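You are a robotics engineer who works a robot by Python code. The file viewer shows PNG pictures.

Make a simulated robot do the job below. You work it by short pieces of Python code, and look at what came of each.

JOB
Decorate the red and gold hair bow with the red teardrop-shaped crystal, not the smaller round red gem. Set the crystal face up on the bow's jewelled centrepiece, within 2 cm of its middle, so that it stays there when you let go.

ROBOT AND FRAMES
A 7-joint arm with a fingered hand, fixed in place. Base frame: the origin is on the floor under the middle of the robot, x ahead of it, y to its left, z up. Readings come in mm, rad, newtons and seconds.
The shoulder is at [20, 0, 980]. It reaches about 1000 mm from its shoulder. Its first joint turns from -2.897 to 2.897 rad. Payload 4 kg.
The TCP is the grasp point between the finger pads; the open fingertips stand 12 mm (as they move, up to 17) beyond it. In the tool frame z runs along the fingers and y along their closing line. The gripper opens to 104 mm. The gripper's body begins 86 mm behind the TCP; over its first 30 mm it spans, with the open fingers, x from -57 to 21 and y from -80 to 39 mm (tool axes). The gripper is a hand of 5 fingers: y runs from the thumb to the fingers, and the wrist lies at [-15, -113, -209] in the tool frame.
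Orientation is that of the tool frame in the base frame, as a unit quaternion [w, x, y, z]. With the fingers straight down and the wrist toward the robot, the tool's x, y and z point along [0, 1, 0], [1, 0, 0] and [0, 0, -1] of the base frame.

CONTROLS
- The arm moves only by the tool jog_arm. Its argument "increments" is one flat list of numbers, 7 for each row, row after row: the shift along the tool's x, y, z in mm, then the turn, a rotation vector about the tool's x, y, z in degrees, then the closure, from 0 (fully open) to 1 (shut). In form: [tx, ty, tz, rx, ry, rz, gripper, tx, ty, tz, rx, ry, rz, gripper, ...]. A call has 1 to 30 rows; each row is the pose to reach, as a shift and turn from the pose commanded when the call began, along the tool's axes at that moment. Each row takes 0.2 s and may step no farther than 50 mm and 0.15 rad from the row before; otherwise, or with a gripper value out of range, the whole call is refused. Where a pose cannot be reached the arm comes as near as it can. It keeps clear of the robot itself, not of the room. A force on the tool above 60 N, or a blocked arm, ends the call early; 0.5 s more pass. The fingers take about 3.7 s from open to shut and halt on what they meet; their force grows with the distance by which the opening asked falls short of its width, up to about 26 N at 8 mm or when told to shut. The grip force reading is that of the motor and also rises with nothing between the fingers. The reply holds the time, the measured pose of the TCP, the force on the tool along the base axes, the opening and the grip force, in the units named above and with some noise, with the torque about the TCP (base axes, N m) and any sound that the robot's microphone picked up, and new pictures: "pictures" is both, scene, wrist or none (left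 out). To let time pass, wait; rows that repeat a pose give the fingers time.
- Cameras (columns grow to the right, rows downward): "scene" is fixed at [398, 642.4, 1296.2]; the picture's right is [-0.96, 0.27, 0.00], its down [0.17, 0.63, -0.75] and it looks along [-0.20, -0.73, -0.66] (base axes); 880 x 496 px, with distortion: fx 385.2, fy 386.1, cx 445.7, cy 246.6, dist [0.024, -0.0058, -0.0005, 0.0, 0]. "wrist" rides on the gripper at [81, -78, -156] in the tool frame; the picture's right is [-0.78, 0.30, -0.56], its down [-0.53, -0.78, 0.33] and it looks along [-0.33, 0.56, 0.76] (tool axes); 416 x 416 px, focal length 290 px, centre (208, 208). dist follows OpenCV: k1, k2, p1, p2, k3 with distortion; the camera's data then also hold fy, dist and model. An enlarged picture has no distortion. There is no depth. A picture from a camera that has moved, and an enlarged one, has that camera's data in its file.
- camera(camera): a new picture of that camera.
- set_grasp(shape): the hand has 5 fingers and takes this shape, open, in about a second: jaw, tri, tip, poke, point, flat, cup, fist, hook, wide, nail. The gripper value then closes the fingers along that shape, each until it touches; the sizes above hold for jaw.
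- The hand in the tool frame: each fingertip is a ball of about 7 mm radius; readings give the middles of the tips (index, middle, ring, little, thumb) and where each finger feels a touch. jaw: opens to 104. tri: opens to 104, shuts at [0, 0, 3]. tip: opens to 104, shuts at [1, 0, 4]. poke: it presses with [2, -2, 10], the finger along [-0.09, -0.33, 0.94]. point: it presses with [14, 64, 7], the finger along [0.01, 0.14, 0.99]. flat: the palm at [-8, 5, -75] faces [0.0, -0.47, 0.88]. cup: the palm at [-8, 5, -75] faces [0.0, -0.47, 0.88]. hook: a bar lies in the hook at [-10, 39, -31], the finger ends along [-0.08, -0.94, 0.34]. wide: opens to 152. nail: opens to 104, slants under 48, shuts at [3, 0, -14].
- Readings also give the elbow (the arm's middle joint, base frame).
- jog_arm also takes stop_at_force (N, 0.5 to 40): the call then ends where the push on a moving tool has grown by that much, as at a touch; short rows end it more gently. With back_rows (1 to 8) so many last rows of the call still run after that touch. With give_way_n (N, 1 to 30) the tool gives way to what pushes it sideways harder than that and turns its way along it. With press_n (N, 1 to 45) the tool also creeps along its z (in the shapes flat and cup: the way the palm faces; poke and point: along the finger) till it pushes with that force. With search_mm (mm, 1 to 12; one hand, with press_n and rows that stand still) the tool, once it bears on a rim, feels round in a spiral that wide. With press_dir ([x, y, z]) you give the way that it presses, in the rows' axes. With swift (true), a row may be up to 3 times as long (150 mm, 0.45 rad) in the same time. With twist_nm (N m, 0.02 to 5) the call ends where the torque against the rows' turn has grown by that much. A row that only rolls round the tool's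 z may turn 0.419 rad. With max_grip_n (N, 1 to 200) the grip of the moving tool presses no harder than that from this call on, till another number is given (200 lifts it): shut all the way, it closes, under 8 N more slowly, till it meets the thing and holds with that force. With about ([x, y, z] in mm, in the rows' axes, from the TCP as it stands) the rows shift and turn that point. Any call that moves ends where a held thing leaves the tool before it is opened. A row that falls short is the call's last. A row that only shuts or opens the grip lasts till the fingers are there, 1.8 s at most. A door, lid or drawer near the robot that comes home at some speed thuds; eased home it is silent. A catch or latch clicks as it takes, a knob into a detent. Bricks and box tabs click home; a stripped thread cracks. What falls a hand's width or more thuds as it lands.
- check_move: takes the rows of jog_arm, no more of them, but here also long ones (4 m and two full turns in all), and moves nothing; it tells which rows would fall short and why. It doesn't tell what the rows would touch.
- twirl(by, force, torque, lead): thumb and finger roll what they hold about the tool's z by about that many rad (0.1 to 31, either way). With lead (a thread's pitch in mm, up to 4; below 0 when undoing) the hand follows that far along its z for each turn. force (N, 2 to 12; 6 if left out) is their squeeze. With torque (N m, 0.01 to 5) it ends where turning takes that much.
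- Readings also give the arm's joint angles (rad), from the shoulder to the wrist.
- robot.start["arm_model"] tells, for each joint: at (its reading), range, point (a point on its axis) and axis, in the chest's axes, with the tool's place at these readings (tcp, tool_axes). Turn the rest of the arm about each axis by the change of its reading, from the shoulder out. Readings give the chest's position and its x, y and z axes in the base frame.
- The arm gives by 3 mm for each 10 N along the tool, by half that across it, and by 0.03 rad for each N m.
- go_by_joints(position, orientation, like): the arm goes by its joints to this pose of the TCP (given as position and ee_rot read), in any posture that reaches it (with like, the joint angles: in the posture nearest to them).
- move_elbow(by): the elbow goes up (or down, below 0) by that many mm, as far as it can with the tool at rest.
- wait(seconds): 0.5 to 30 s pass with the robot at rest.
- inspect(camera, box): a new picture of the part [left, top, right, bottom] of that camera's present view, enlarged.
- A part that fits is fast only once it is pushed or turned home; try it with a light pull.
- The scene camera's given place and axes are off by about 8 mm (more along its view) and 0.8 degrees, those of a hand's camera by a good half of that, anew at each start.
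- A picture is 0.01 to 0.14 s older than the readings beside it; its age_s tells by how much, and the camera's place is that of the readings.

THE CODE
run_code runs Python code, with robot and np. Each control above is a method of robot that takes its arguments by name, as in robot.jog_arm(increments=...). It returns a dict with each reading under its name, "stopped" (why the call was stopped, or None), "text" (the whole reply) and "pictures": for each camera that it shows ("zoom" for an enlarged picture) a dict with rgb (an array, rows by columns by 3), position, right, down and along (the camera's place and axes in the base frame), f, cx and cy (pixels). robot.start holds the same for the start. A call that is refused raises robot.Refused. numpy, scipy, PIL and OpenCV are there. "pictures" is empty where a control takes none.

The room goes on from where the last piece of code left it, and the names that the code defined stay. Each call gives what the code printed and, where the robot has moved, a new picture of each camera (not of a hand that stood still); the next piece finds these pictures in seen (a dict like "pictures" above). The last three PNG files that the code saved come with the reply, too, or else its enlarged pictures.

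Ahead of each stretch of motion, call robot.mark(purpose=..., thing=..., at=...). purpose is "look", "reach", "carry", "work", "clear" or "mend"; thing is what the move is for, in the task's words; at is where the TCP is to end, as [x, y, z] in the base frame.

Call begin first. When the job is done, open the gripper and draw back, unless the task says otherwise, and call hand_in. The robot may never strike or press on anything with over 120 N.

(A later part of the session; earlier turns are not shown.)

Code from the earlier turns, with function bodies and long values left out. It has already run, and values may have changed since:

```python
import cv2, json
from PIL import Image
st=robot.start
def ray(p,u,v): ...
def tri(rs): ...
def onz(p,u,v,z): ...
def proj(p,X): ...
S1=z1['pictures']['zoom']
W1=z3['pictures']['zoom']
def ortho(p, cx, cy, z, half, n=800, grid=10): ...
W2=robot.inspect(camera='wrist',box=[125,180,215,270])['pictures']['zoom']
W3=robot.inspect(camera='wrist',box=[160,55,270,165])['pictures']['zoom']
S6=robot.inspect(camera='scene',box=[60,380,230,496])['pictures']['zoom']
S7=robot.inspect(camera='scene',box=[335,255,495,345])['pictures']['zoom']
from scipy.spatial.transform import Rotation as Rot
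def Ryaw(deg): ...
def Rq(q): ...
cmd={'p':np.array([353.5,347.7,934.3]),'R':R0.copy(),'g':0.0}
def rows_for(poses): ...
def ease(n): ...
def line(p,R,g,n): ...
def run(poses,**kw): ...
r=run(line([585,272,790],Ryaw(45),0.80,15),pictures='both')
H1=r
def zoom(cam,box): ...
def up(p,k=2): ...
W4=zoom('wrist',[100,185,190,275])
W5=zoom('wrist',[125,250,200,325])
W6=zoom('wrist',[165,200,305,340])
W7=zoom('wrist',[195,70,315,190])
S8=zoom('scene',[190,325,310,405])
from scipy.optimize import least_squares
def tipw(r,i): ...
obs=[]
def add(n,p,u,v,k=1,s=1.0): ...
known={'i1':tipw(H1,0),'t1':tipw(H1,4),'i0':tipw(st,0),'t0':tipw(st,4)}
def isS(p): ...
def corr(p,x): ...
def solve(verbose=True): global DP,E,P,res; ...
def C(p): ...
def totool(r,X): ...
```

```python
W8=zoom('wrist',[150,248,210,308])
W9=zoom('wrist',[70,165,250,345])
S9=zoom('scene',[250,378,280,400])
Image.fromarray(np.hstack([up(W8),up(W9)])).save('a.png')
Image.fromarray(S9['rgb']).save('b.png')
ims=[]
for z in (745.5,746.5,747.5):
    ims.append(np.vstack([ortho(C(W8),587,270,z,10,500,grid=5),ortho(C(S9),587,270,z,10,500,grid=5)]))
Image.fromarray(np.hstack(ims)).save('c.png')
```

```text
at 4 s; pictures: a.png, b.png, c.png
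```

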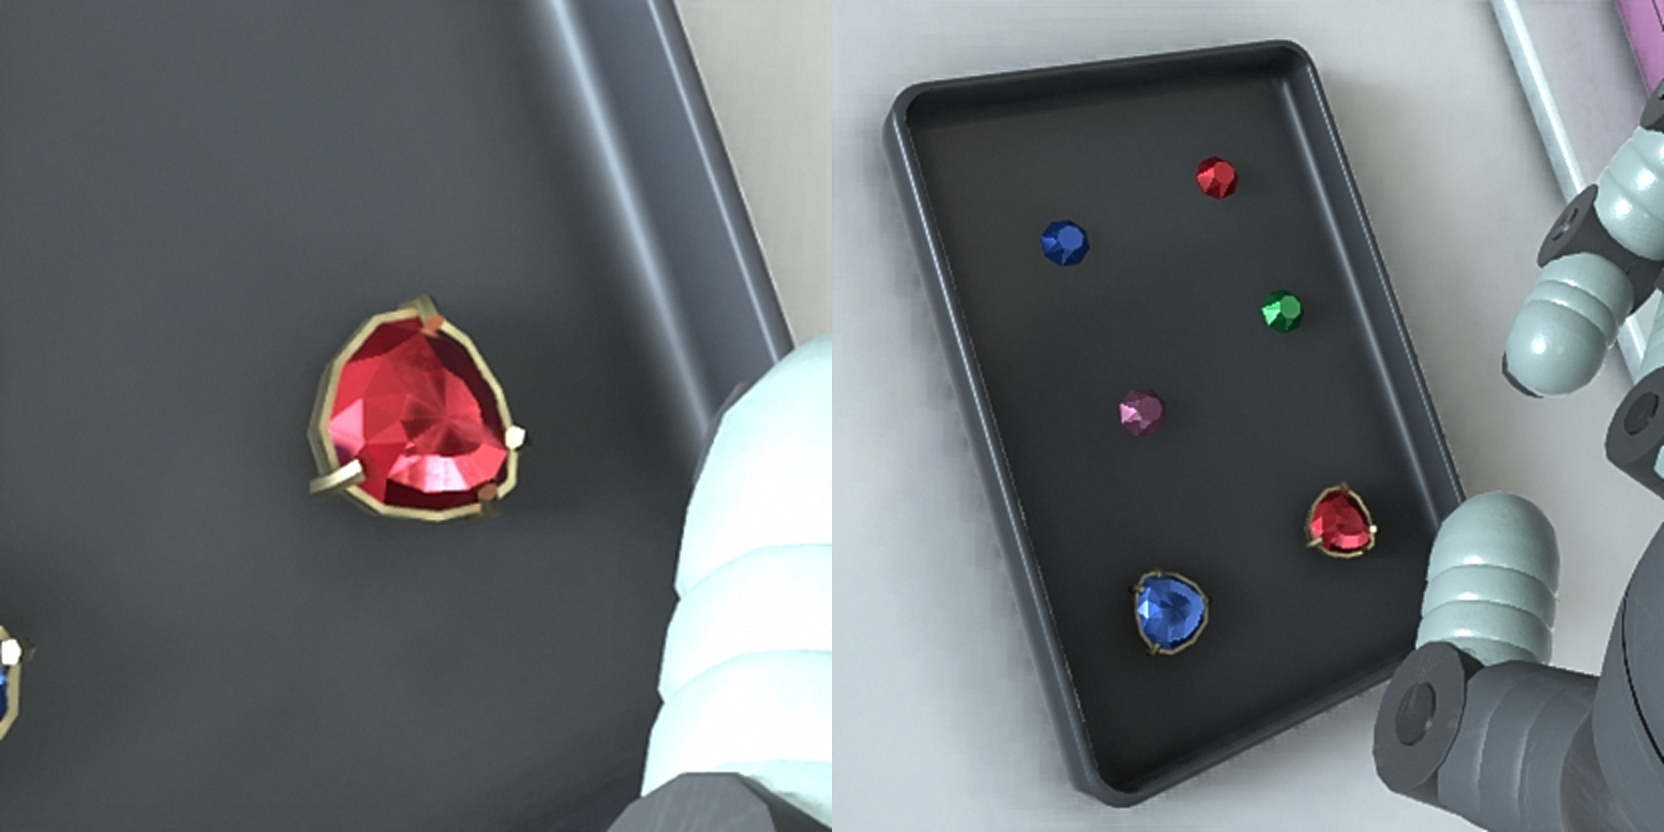

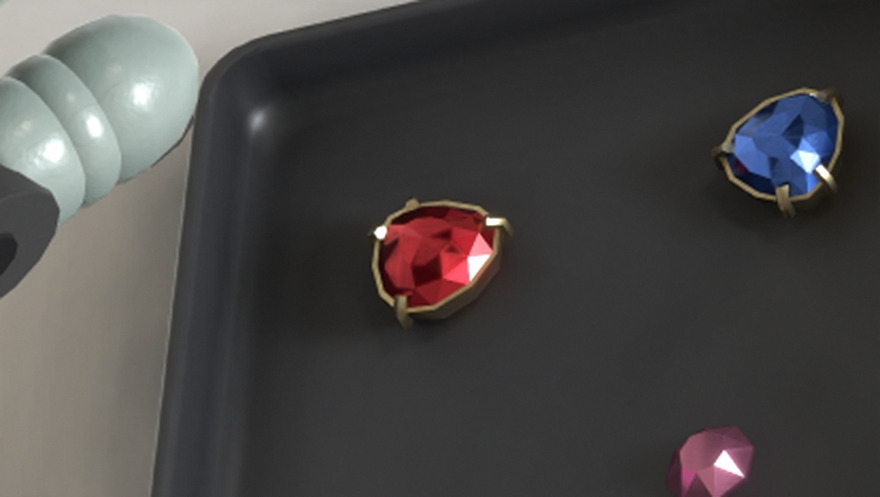

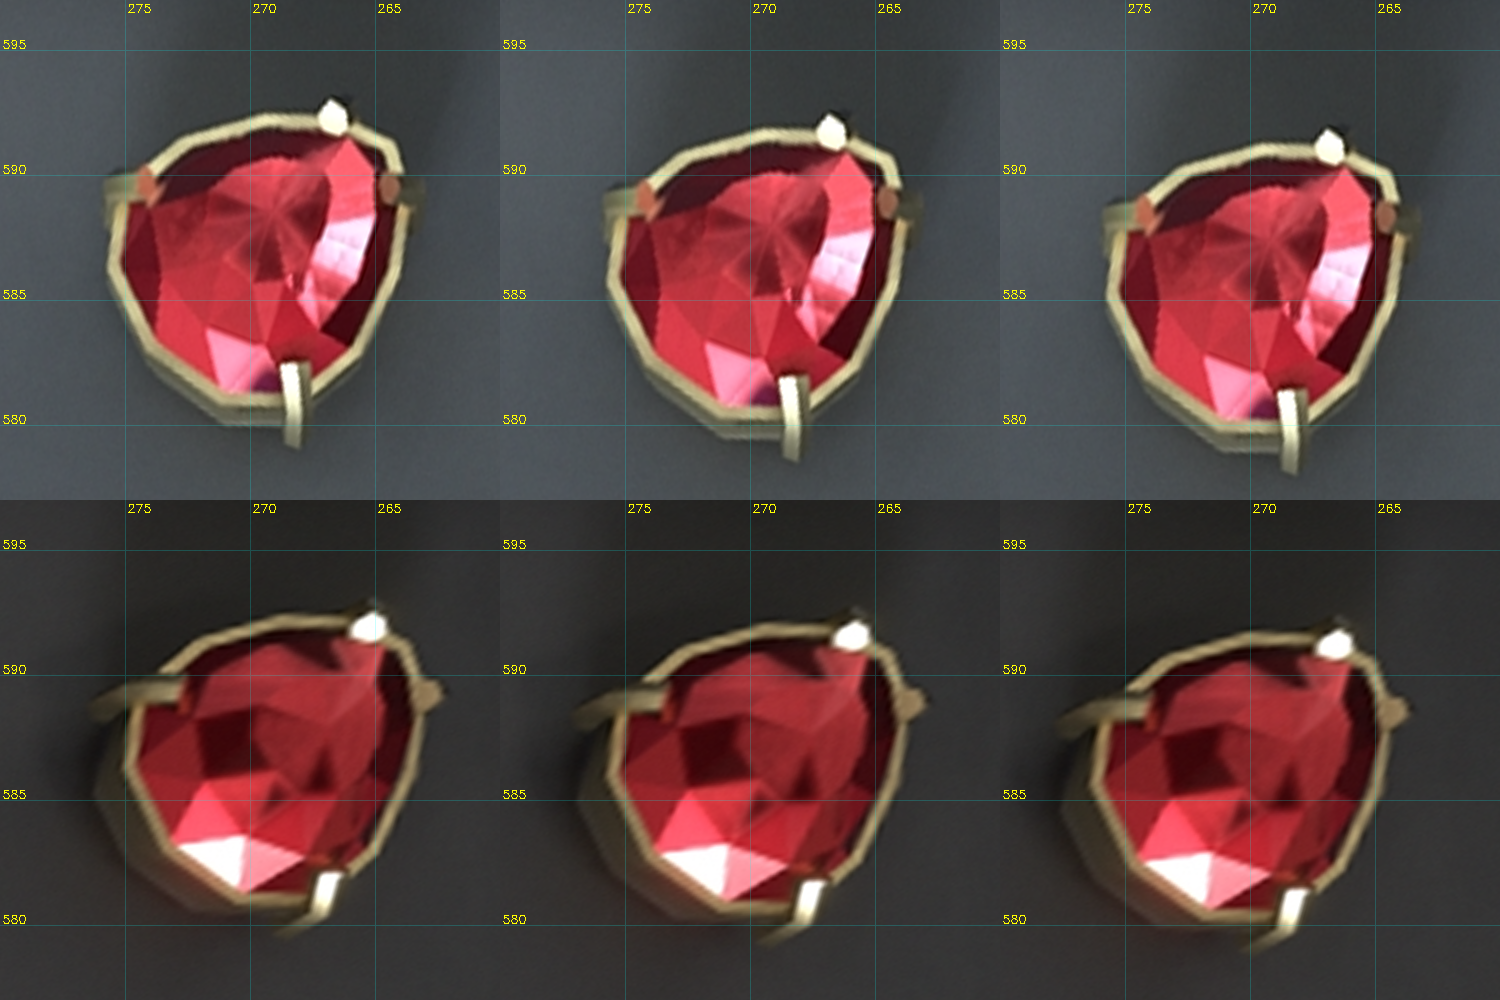

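```python
for s,w in [((283,450),(468,46)),((557,381),(68,92)),((557,60),(288,800))]:
    print(tri([ray(C(S1),*s),ray(C(W9),w[0]/2,w[1]/2)]))
Image.fromarray(np.hstack([ortho(C(S1),575,285,752,50,800),ortho(C(W9),575,285,752,50,800)])).save('a.png')
robot.mark(purpose='reach',thing='red teardrop-shaped crystal',at=[586.5,269.7,753])
r=robot.set_grasp(shape='tip');print(r['fingertips'])
poses=line([586.6,269.7,772],Ryaw(47),0.83,15)
# keep the height until the fingers are nearly narrowed
poses=[(np.array([p[0],p[1],790-18*s**2]),R,g) for (p,R,g),s in zip(poses,ease(15))]
H2=run(poses,pictures='both')
W10=zoom('wrist',[140,200,280,340]);S10=zoom('scene',[215,345,305,405])
Image.fromarray(up(W10)).save('b.png');Image.fromarray(up(S10)).save('c.png')
```

```text
(array([606.15, 351.65, 751.36]), [0.2, 0.2])
(array([535.06, 352.2 , 751.37]), [0.9, 0.9])
(array([536.59, 246.14, 750.38]), [0.9, 0.9])
[[0.7, 57.1, 2.5], [-8.2, -3.3, -47.7], [-24.9, -6.0, -54.6], [-38.2, -8.0, -61.5], [1.1, -58.8, 1.6]]
t: 10.1
position: [586.7, 270.0, 771.2]
ee_rot: [0.001, 0.368, 0.93, -0.003]
force: [-0.4, -0.3, -0.2]
wrist_torque: [0.0, 0.01, 0.02]
finger_gap: 18.7
finger_force: 0.0
shape: tip
fingertips: [[-0.6, 16.4, 3.2], [-8.2, -3.3, -47.7], [-24.4, -7.1, -56.3], [-38.2, -8.0, -61.5], [-1.0, -17.0, 3.2]]
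joint angles: [0.14, 0.904, 0.703, 1.599, -0.726, 0.264, 0.026]
elbow: [316.7, -41.7, 1216.2]
joints allow a turn about the tool's z of: [3.491, -2.793]
chest position: [0.6, 0.3, 979.8]
chest axes: [[1.0, 0.0, 0.0], [0.0, 1.0, 0.0], [0.0, 0.0, 1.0]]
at 10 s; pictures: scene, wrist, a.png, b.png, c.png
```

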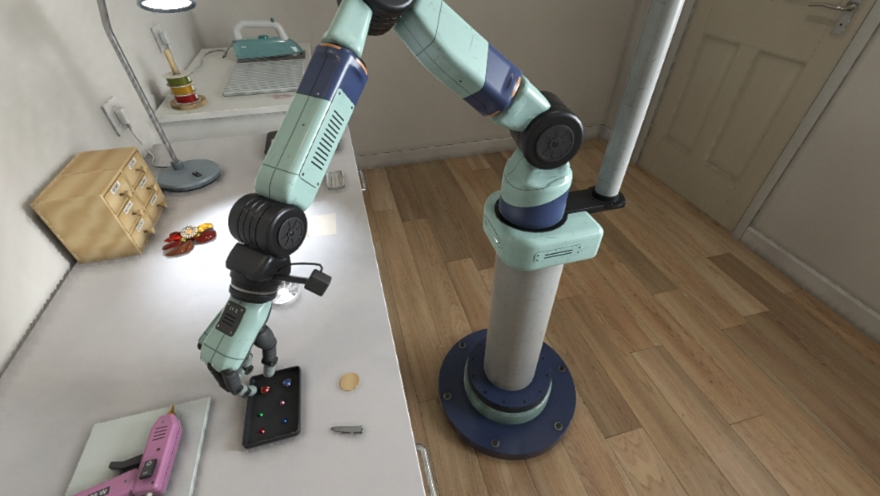

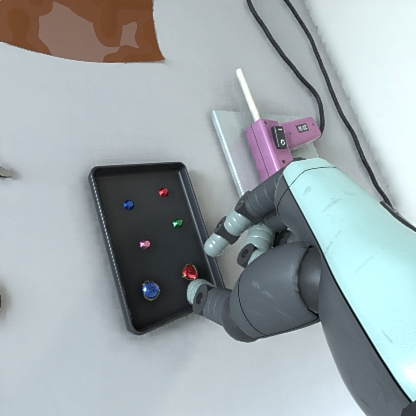

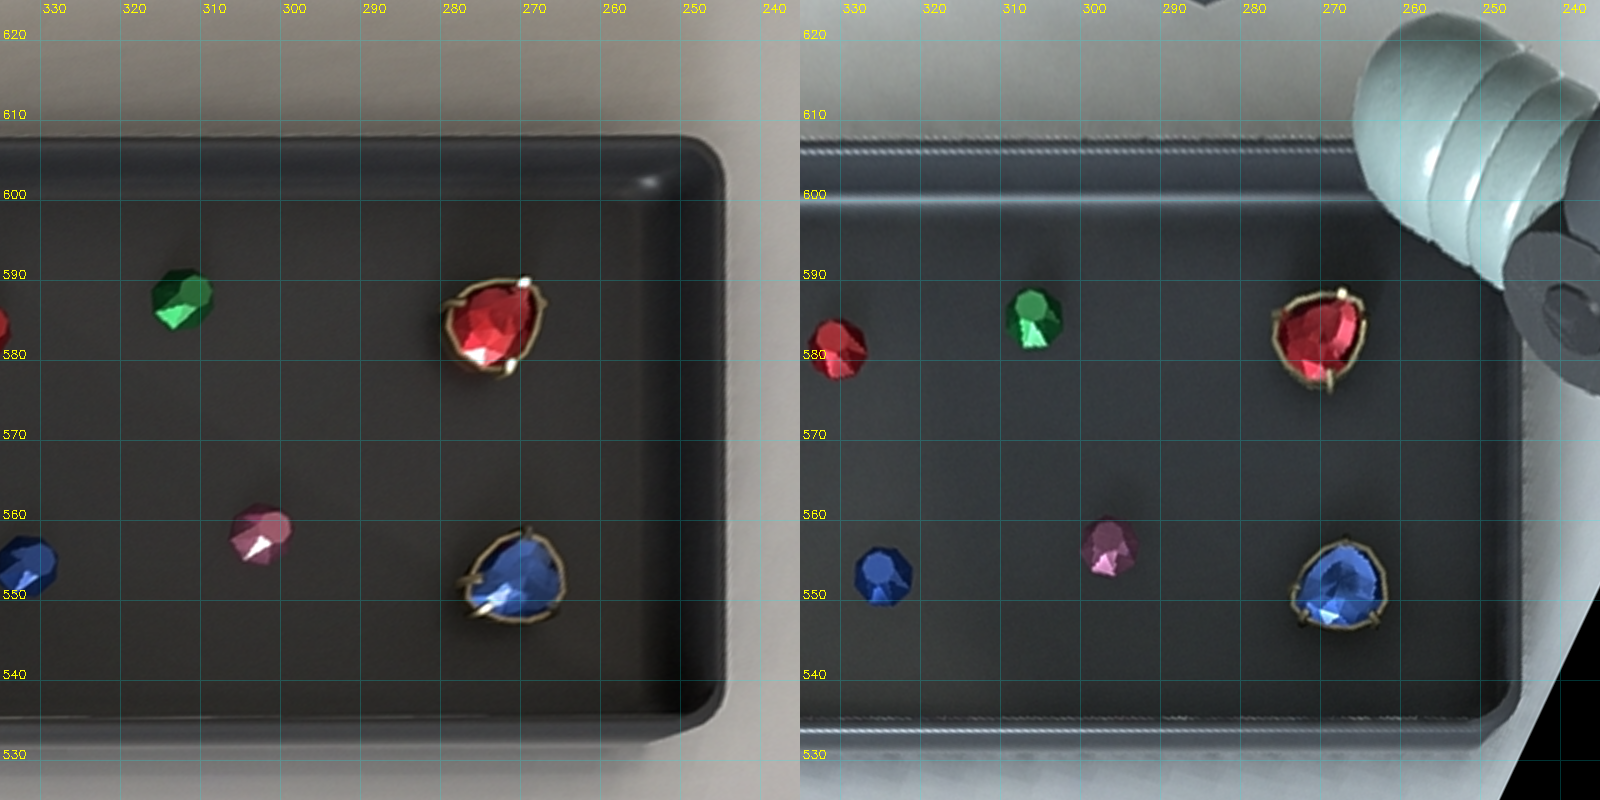

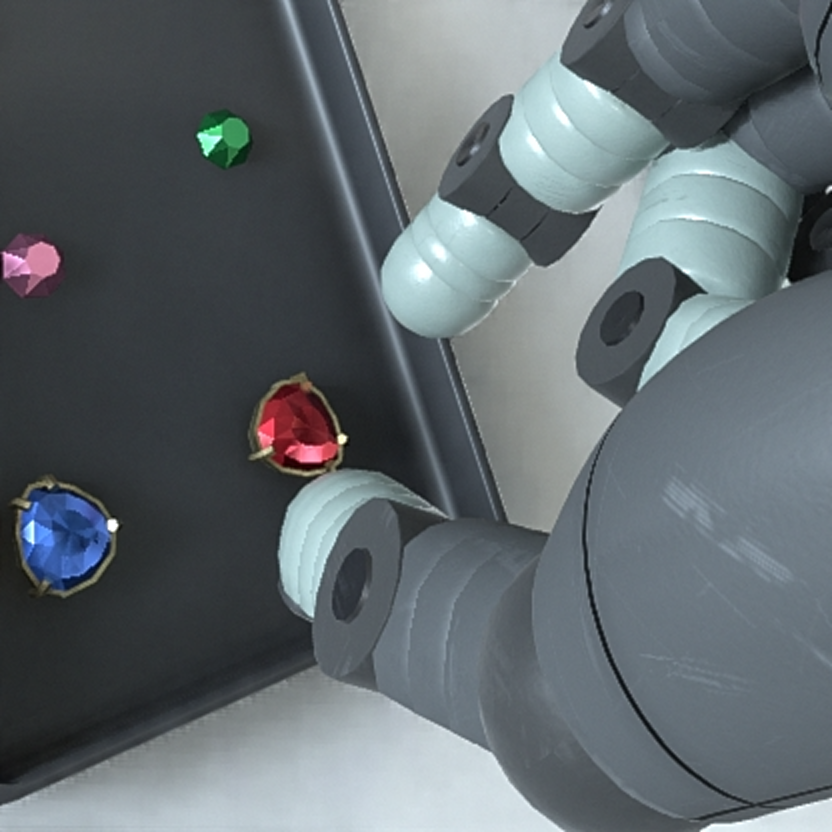

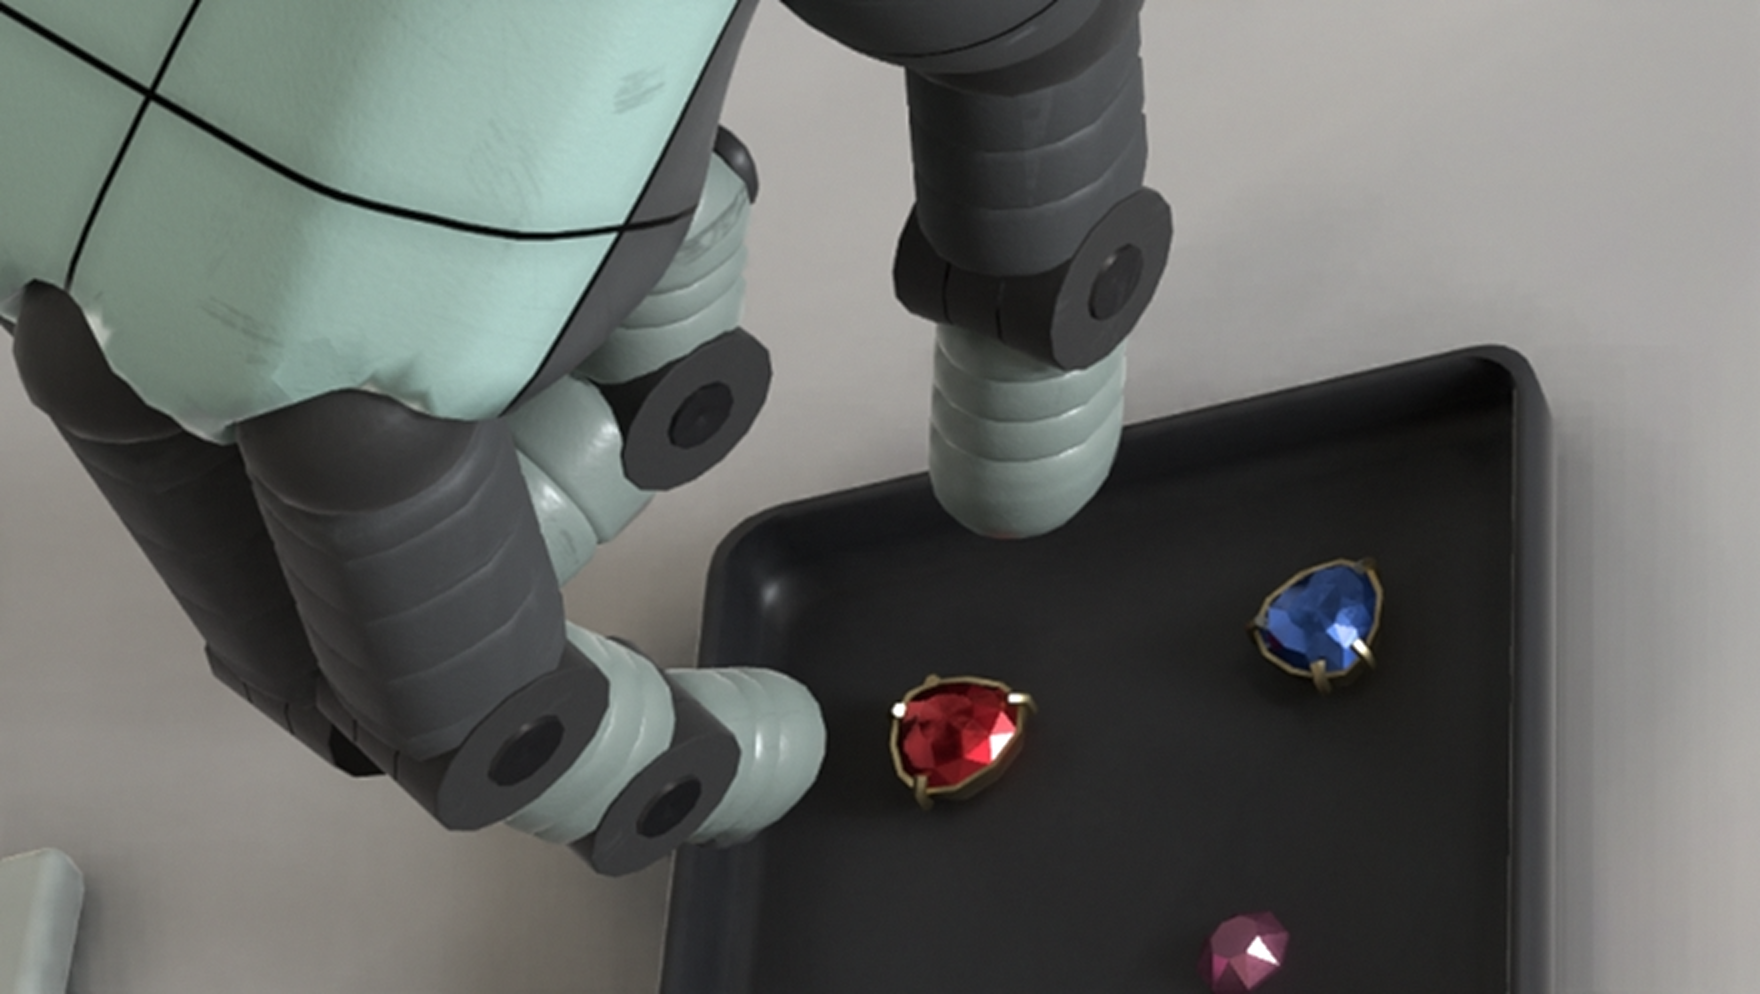

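```python
add('green',W10,224.5,139,2);add('pink',W10,33,265.5,2);add('prA',W10,342,439,2,1.5)
add('i2',W10,438,281,2,1.5);add('i2',S10,752,742,2,2)
add('t2',S10,1018,450,2,2.5)
known['i2']=tipw(H2,0);known['t2']=tipw(H2,4)
solve()
for n,s,w in [('idx DIP hub',(672,805),(472,143)),('idx PIP hub',(530,752),(595,10)),('thumb IP hub',(1117,281),(348,588))]:
    X,e=tri([ray(C(S10),s[0]/2,s[1]/2),ray(C(W10),w[0]/2,w[1]/2)]);print(n,totool(H2,X),e)
Image.fromarray(np.hstack([ortho(C(p),587,270,746.5,10,500,grid=5) for p in (W8,W10,S10)])).save('a.png')
```

```text
E [-0.57 -3.58  0.76  0.27 -0.27  0.14  0.26 -3.48  2.3  -0.2  -0.57 -0.14] 
sd [2.16 1.96 2.66 0.21 0.25 0.12 0.61 0.6  0.86 0.1  0.12 0.19] cost 31.616759706105476 53
O [705.8  356.18 777.67] [0.65 0.46 0.71] 
blue [557.53 326.98 742.09] [0.38 0.42 0.63] 
disc [461.83 288.99 741.11] [0.62 0.86 1.28] 
green [591.36 307.28 742.45] [0.4  0.36 0.63] 
i0 [411.79 353.62 931.71] [0.46 0.47 0.48] [411.8 353.5 931.8]
i1 [594.2  284.8  804.73] [0.35 0.34 0.41] [593.37 284.63 805.58]
i2 [597.27 281.21 768.02] [0.34 0.34 0.42] [598.36 281.53 767.92]
led [701.9  338.27 773.47] [0.64 0.45 0.71] 
noz [706.16 268.55 760.73] [0.97 0.83 1.22] 
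pink [561.52 297.29 742.32] [0.39 0.38 0.65] 
prA [591.75 267.19 747.32] [0.46 0.4  0.75] 
red [587.33 333.03 742.24] [0.4  0.4  0.63] 
sA [697.89 379.07 773.05] [0.64 0.46 0.72] 
sB [729.89 368.2  773.22] [0.72 0.5  0.75] 
sC [706.13 300.67 773.3 ] [0.9  0.73 1.12] 
sD [779.6  380.32 773.62] [1.54 0.64 1.06] 
t0 [295.1  347.24 932.72] [0.47 0.48 0.49] [295.  347.3 932.7]
t1 [571.47 262.71 807.42] [0.36 0.35 0.42] [571.62 262.96 806.69]
t2 [575.94 256.88 768.15] [0.38 0.42 0.46] [575.8  256.9  768.09]
[('i1', array([-0. , -1.7])), ('i1', array([ 1., -2.])), ('t1', array([-1.5,  1.4]))]
idx DIP hub [ 8.31 25.29 -9.99] [0.2, 0.2]
idx PIP hub [ 11.04  32.37 -32.46] [0.5, 0.5]
thumb IP hub [  8.89 -27.44 -17.28] [0.3, 0.3]
at 10 s; pictures: a.png
```

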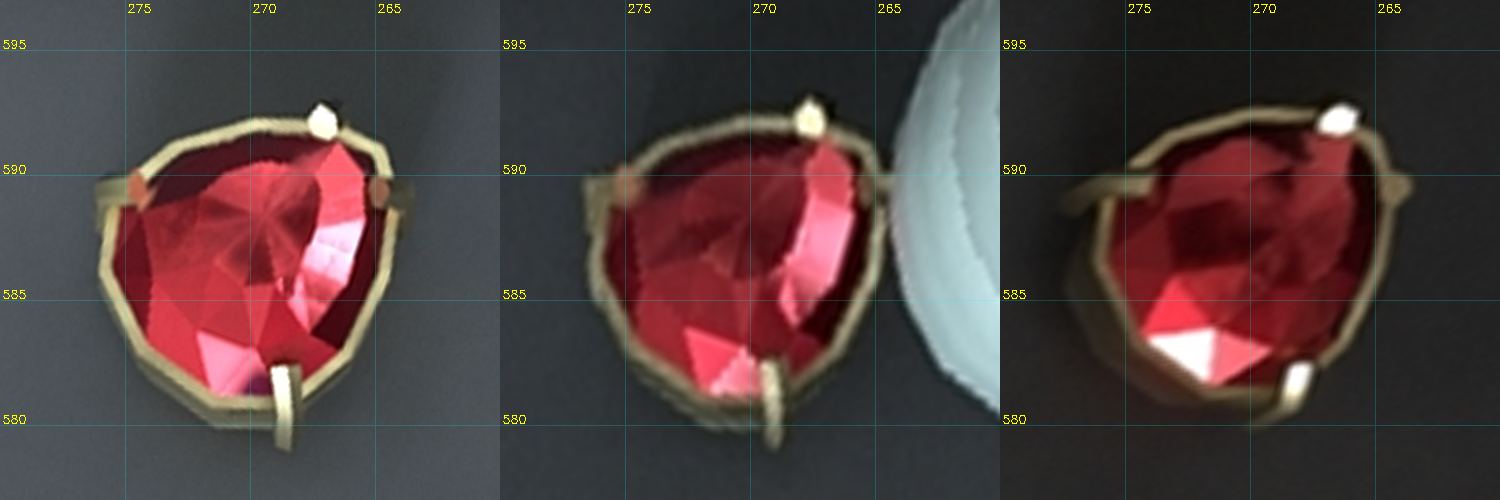

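```python
robot.mark(purpose='reach',thing='red teardrop-shaped crystal',at=[586.5,270.4,752.5])
poses=line([586.5,270.4,752.6],Ryaw(47),0.86,8)
poses=[(p,R,0.86) for p,R,g in poses]
H3=run(poses,pictures='both',stop_at_force=3)
W11=zoom('wrist',[160,220,250,310]);S11=zoom('scene',[240,370,290,404])
Image.fromarray(up(W11)).save('b.png');Image.fromarray(S11['rgb']).save('c.png')
```

```text
t: 12.6
position: [584.5, 271.2, 754.9]
ee_rot: [0.002, 0.368, 0.93, -0.002]
force: [0.8, -0.4, 0.8]
wrist_torque: [0.01, -0.03, -0.03]
finger_gap: 14.4
finger_force: 0.1
shape: tip
fingertips: [[0.4, 14.0, 3.8], [-8.2, -3.3, -47.7], [-24.1, -7.1, -54.9], [-38.2, -8.0, -61.5], [0.1, -16.1, 2.0]]
joint angles: [0.115, 0.925, 0.667, 1.599, -0.735, 0.227, 0.037]
elbow: [320.5, -34.6, 1207.0]
joints allow a turn about the tool's z of: [3.491, -2.793]
chest position: [0.6, 0.3, 979.8]
chest axes: [[1.0, 0.0, 0.0], [0.0, 1.0, 0.0], [0.0, 0.0, 1.0]]
stopped in row 8: the force on the tool changed by as much as was asked; the commanded pose now lies on the row's line, as far along as the tool got
at 13 s; pictures: scene, wrist, b.png, c.png
```

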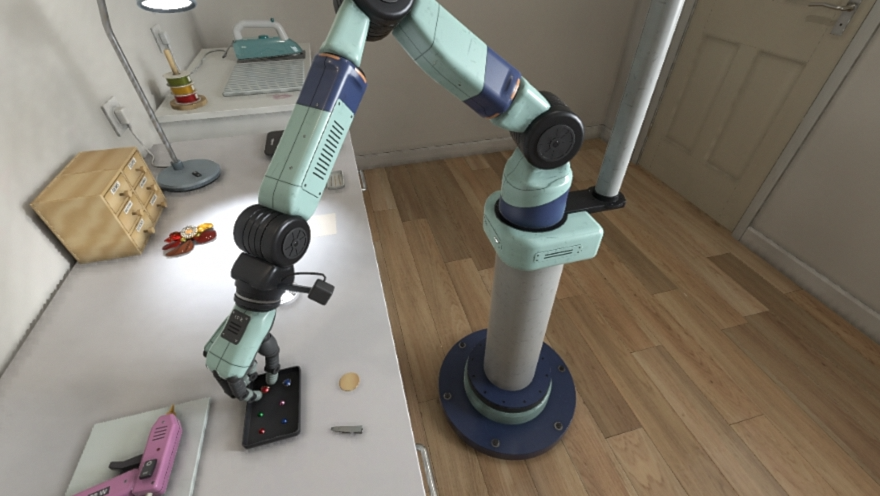

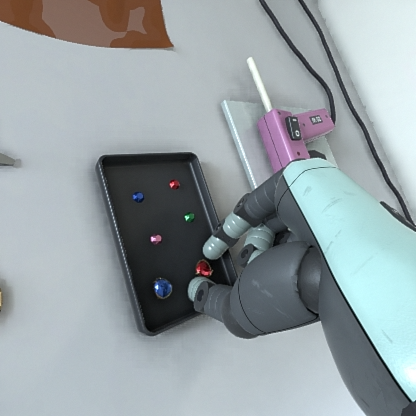

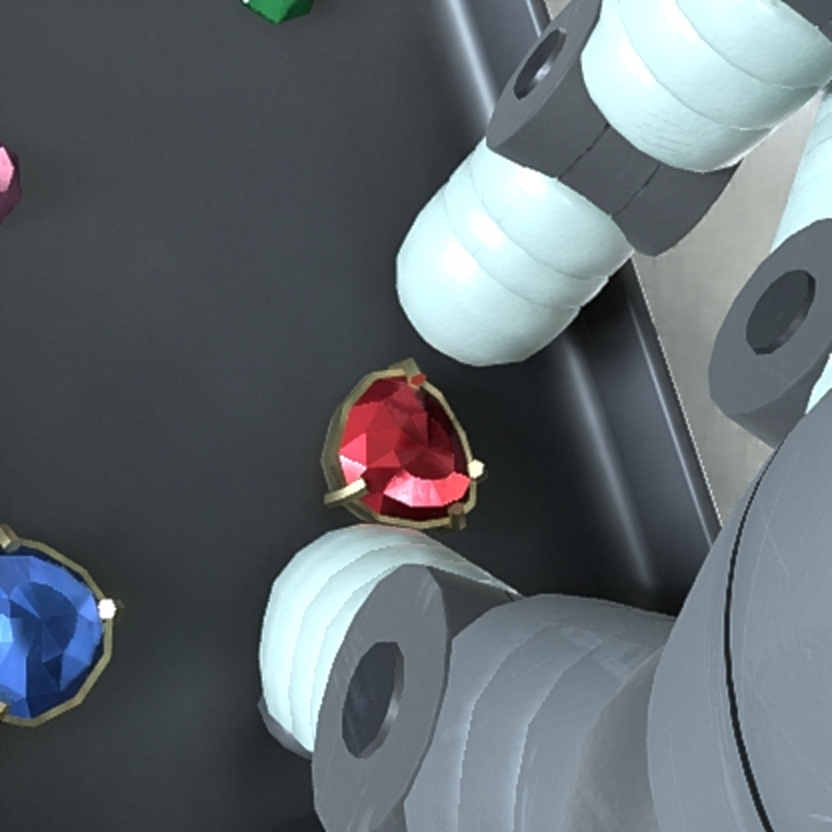

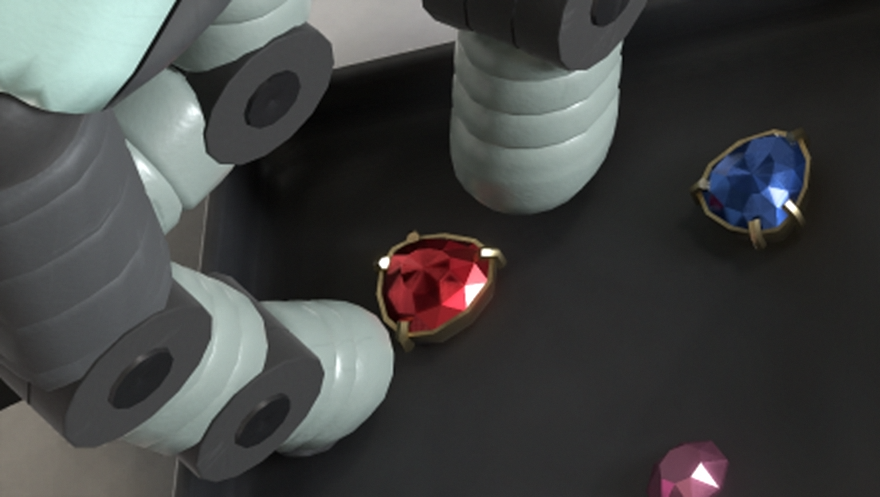

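```python
print(H3.keys())
print('idx',tri([ray(C(W11),487/2,277/2),ray(C(S11),318,378)]),tipw(H3,0),'thumb',tipw(H3,4))
print('prA',tri([ray(C(W11),476/2,468/2),ray(C(S11),384,263)]),P['prA'])
def draw(p,pts,k=2):
    im=up(p,k).copy();q=C(p)
    for X,rad in pts:
        u=proj(q,X)*k;rr=rad*q['f']*k/((X-q['position'])@q['along'])
        cv2.circle(im,(int(u[0]),int(u[1])),max(2,int(rr)),(255,0,255),1);cv2.circle(im,(int(u[0]),int(u[1])),2,(255,0,255),-1)
    return im
pts=[(tipw(H3,0),7),(tipw(H3,4),7.7),(P['prA'],0.5),(np.array([586.7,270.3,746.5]),0.2)]
Image.fromarray(draw(W11,pts)).save('a.png');Image.fromarray(draw(S11,pts,1)).save('b.png')
print(robot.check_move(increments=[0,0,0,0,0,0,0.86])['text'])
```

```text
dict_keys(['stopped', 'text', 't', 'position', 'ee_rot', 'force', 'wrist_torque', 'finger_gap', 'finger_force', 'shape', 'fingertips', 'joint angles', 'elbow', "joints allow a turn about the tool's z of", 'chest position', 'chest axes', 'stopped in row 8', 'pictures'])
idx (array([595.99, 280.61, 748.37]), [1.1, 1.1]) [593.8  281.66 751.07] thumb [573.41 259.52 752.94]
prA (array([591.19, 267.52, 746.26]), [1.2, 1.2]) [591.75 267.19 747.32]
every row is in reach
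fingertips at the last pose, as now bent (base frame): [[595.0, 281.0, 751.0], [590.0, 262.0, 802.0], [599.0, 249.0, 810.0], [608.0, 240.0, 817.0], [575.0, 259.0, 752.0]]
at 13 s; pictures: scene, wrist, a.png, b.png
```

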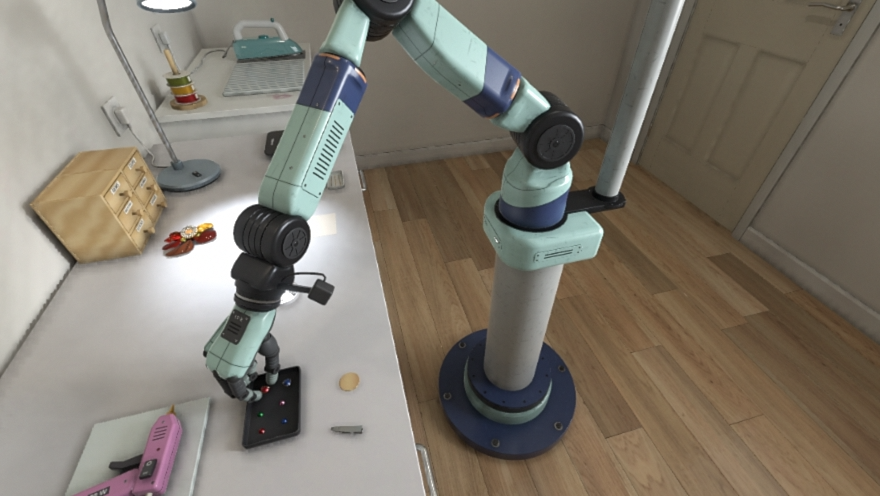

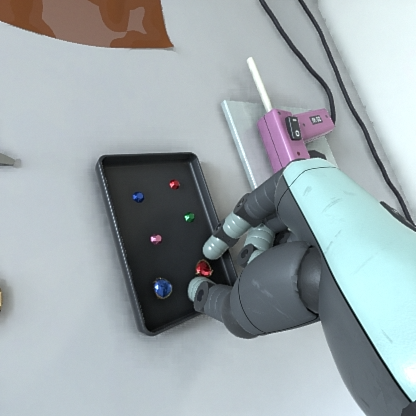

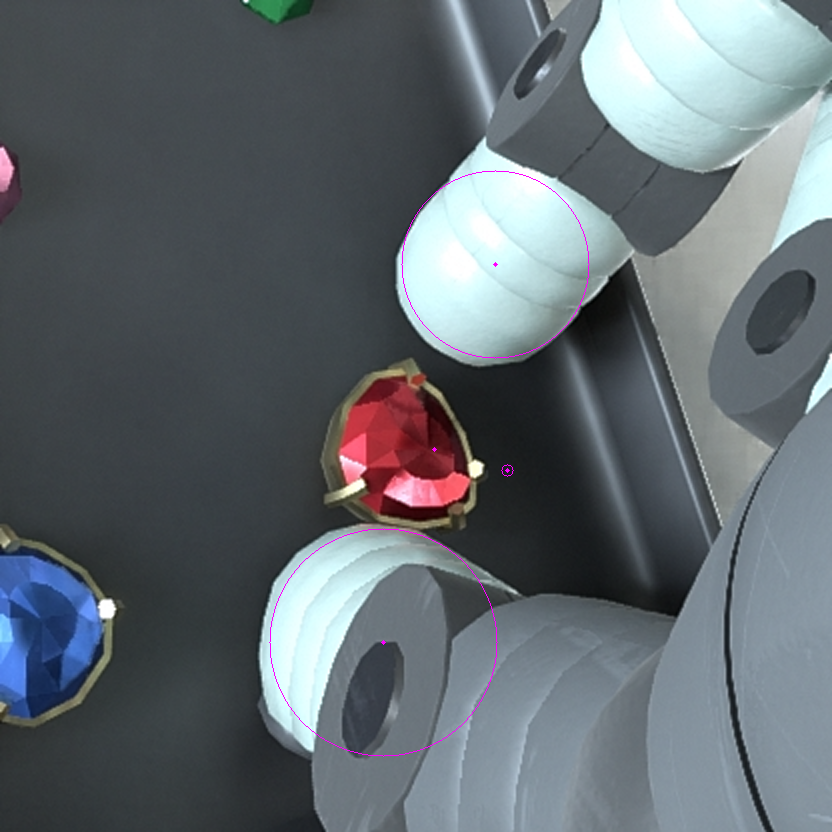

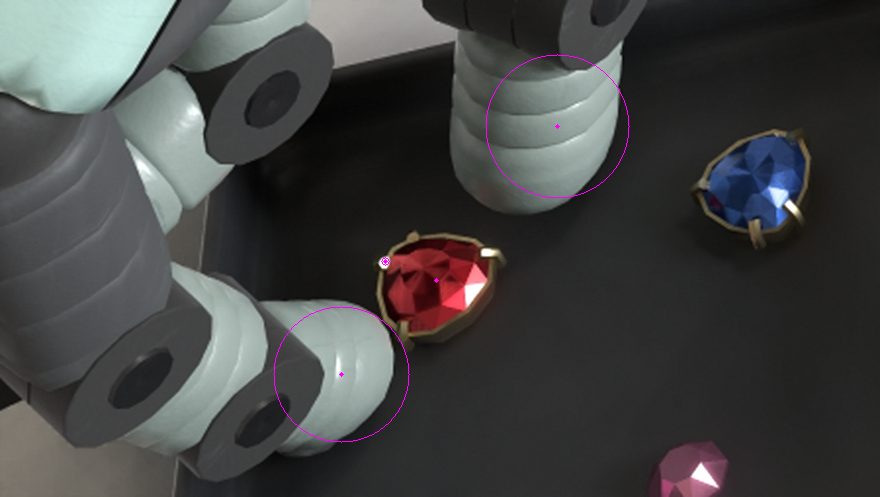

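```python
W12=zoom('wrist',[122,168,212,258])
Image.fromarray(up(W12)).save('a.png')
def blob(p,X,rad=7):
    # centroid of the saturated gem near the projected point
    q=C(p);u=proj(q,X);rr=rad*q['f']/((X-q['position'])@q['along'])
    im=cv2.GaussianBlur(p['rgb'],(3,3),0).astype(float);ch=im.max(2)-im.min(2)
    m=((ch>28)|(im.max(2)>170))
    yy,xx=np.mgrid[0:m.shape[0],0:m.shape[1]];m&=(np.hypot(xx-u[0],yy-u[1])<rr)
    n,l,s,c=cv2.connectedComponentsWithStats(m.astype('uint8'));k=1+np.argmax(s[1:,4])
    h=cv2.convexHull(np.argwhere(l==k)[:,::-1].astype('int32'));M=cv2.moments(h)
    return np.array([M['m10']/M['m00'],M['m01']/M['m00']])+0.25
for n in('red','green','blue','pink'):print(n,blob(W12,P[n],8)*2,blob(W4,P[n])*2)
hub={}
for n,s,w in [('dip',(672,805),(472,143)),('pip',(530,752),(595,10)),('ip',(1117,281),(348,588))]:
    hub[n]=totool(H2,tri([ray(C(S10),s[0]/2,s[1]/2),ray(C(W10),w[0]/2,w[1]/2)])[0])
def moved(p,r,x):
    q=C(p);R=Rot.from_rotvec(x[3:],degrees=True).as_matrix();t=np.array(r['position'])
    q['position']=t+x[:3]+R@(q['position']-t)
    for k in('right','down','along'):q[k]=R@q[k]
    return q
wo=[(W12,P[n],blob(W12,P[n],8)) for n in('red','green','blue','pink')]+[(W11,P['prA'],np.array([238,234]))]
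def f(x):
    r=[]
    for p,X,u in wo:r+=list(proj(moved(p,H3,x[:6]),X)-u)
    for X,w,s in [(x[6:9],(539,63),(262,421)),(x[9:12],(487,277),(318,378)),(x[12:15],(780,310),(272,98))]:
        r+=list((proj(moved(W11,H3,x[:6]),X)-np.array(w)/2)/1.5)+list((proj(C(S11),X)-s)/3)
    return np.r_[r,x[:3]/3,x[3:6]/0.4]
rs=least_squares(f,np.r_[np.zeros(6),tipw(H3,0)+[0,10,12],tipw(H3,0),tipw(H3,0)+[0,0,40]]);x=rs.x;print(x,rs.cost)
Rt=Rot.from_rotvec(x[3:6],degrees=True).as_matrix()@Rq(H3['ee_rot']);pt=np.array(H3['position'])+x[:3]
print('true tcp',pt,'crystal rim centre in tool',Rt.T@(np.array([586.7,270.3,746.3])-pt))
```

```text
red [484.48 151.64] [491.11 170.57]
green [624.42 454.5 ] [622.33 437.23]
blue [151.75 269.53] [187.71 301.1 ]
pink [317.06 658.09] [342.35 640.61]
[  2.62  -0.96   0.18  -0.01   0.11   0.13 596.52 292.9  763.32 596.84
 280.11 749.05 590.66 271.34 785.34] 1.7406391300080573
true tcp [587.12 270.24 755.08] crystal rim centre in tool [ 0.38 -0.21  8.78]
at 13 s; pictures: a.png
```

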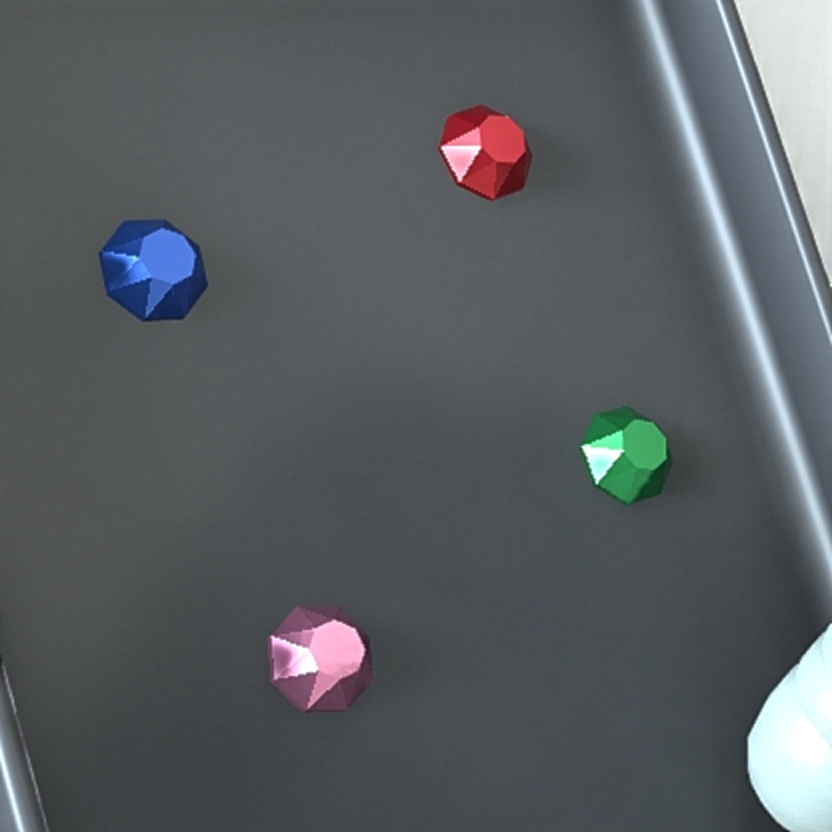

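```python
cmd['p']=np.array([586.5,270.4,754.8])
tgt=cmd['p']+[-0.5,0.1,-1.8]
H4=run(line(tgt,cmd['R'],0.86,2)+[(tgt,cmd['R'],0.86)],pictures='both')
W13=zoom('wrist',[160,220,250,310]);S13=zoom('scene',[240,370,290,404])
Image.fromarray(up(W13)).save('b.png');Image.fromarray(S13['rgb']).save('c.png')
```

```text
t: 13.3
position: [584.5, 271.2, 754.8]
ee_rot: [0.002, 0.368, 0.93, -0.002]
force: [-0.2, -0.9, 2.4]
wrist_torque: [-0.04, -0.02, 0.0]
finger_gap: 15.0
finger_force: 0.1
shape: tip
fingertips: [[1.5, 13.4, 3.8], [-8.2, -3.3, -47.7], [-24.1, -7.1, -54.9], [-38.2, -8.0, -61.5], [0.1, -16.1, 2.0]]
touch: [[3.3, 16.6, 12.1], -, -, -, [3.0, -18.8, 12.5]]
joint angles: [0.115, 0.925, 0.665, 1.599, -0.735, 0.227, 0.037]
elbow: [320.5, -34.6, 1207.0]
joints allow a turn about the tool's z of: [3.491, -2.793]
chest position: [0.6, 0.3, 979.8]
chest axes: [[1.0, 0.0, 0.0], [0.0, 1.0, 0.0], [0.0, 0.0, 1.0]]
at 13 s; pictures: scene, wrist, b.png, c.png
```

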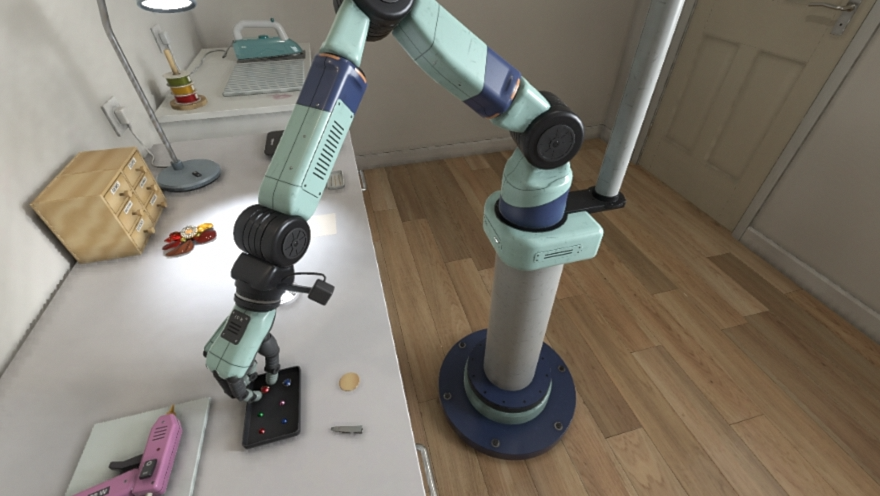

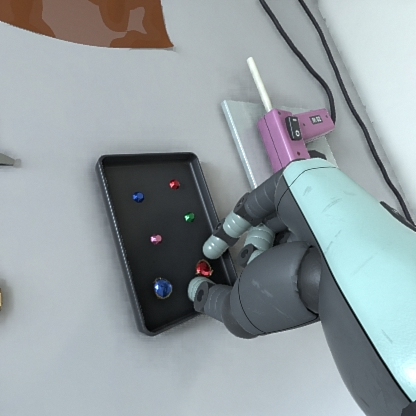

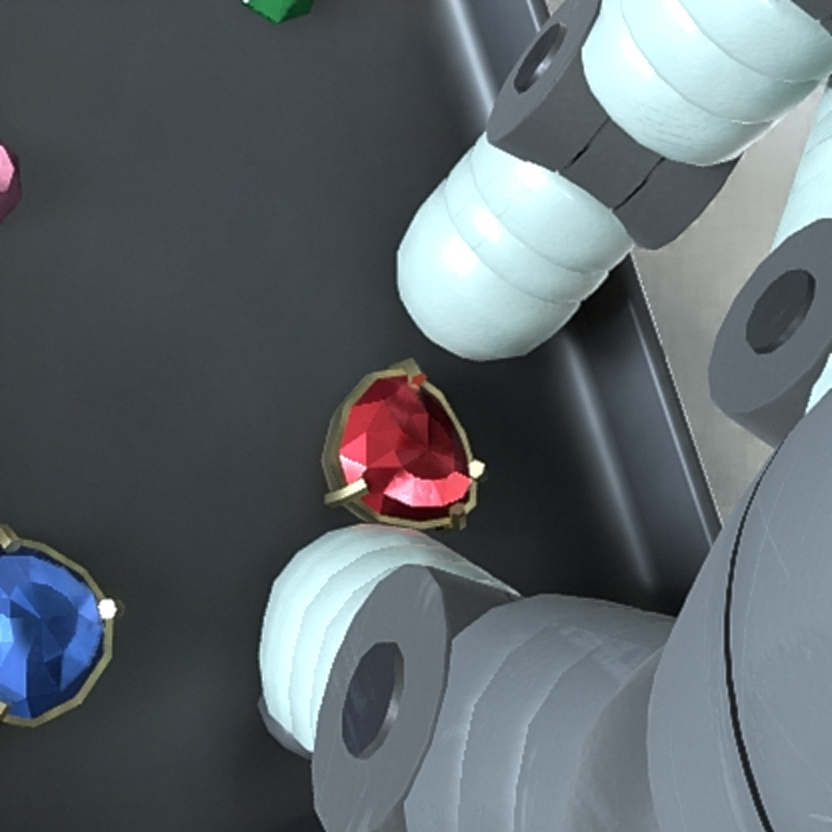

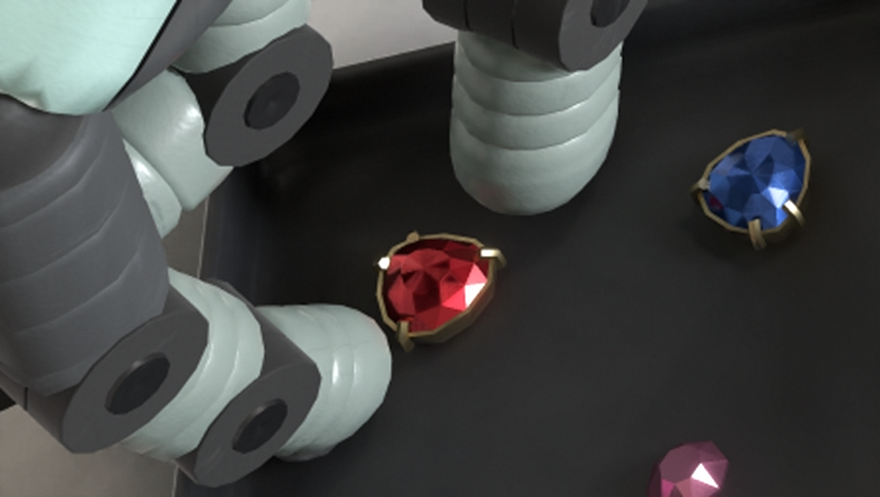

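```python
H5=run([(cmd['p'],cmd['R'],1.0)]*2,pictures='both',max_grip_n=4)
W14=zoom('wrist',[160,220,250,310]);S14=zoom('scene',[240,370,290,404])
Image.fromarray(up(W14)).save('b.png');Image.fromarray(S14['rgb']).save('c.png')
```

```text
t: 14.9
position: [585.3, 271.3, 755.2]
ee_rot: [0.001, 0.367, 0.93, -0.001]
force: [-1.8, 0.6, 6.3]
mean force: [-0.18, 0.64, 4.49]
wrist_torque: [-0.01, 0.04, -0.06]
finger_gap: 0.2
finger_force: 4.0
shape: tip
fingertips: [[2.4, 0.6, 3.1], [-9.2, -3.9, -55.3], [-25.5, -6.5, -61.6], [-36.2, -7.2, -66.9], [-0.7, -6.6, 2.9]]
touch: [-, -, -, -, [0.3, -3.2, 5.6]]
joint angles: [0.115, 0.922, 0.668, 1.6, -0.735, 0.227, 0.037]
elbow: [320.9, -34.7, 1212.4]
joints allow a turn about the tool's z of: [3.491, -2.793]
chest position: [0.4, 0.3, 979.8]
chest axes: [[1.0, 0.0, 0.0002], [0.0, 1.0, 0.0001], [-0.0002, -0.0001, 1.0]]
at 15 s; pictures: scene, wrist, b.png, c.png
```

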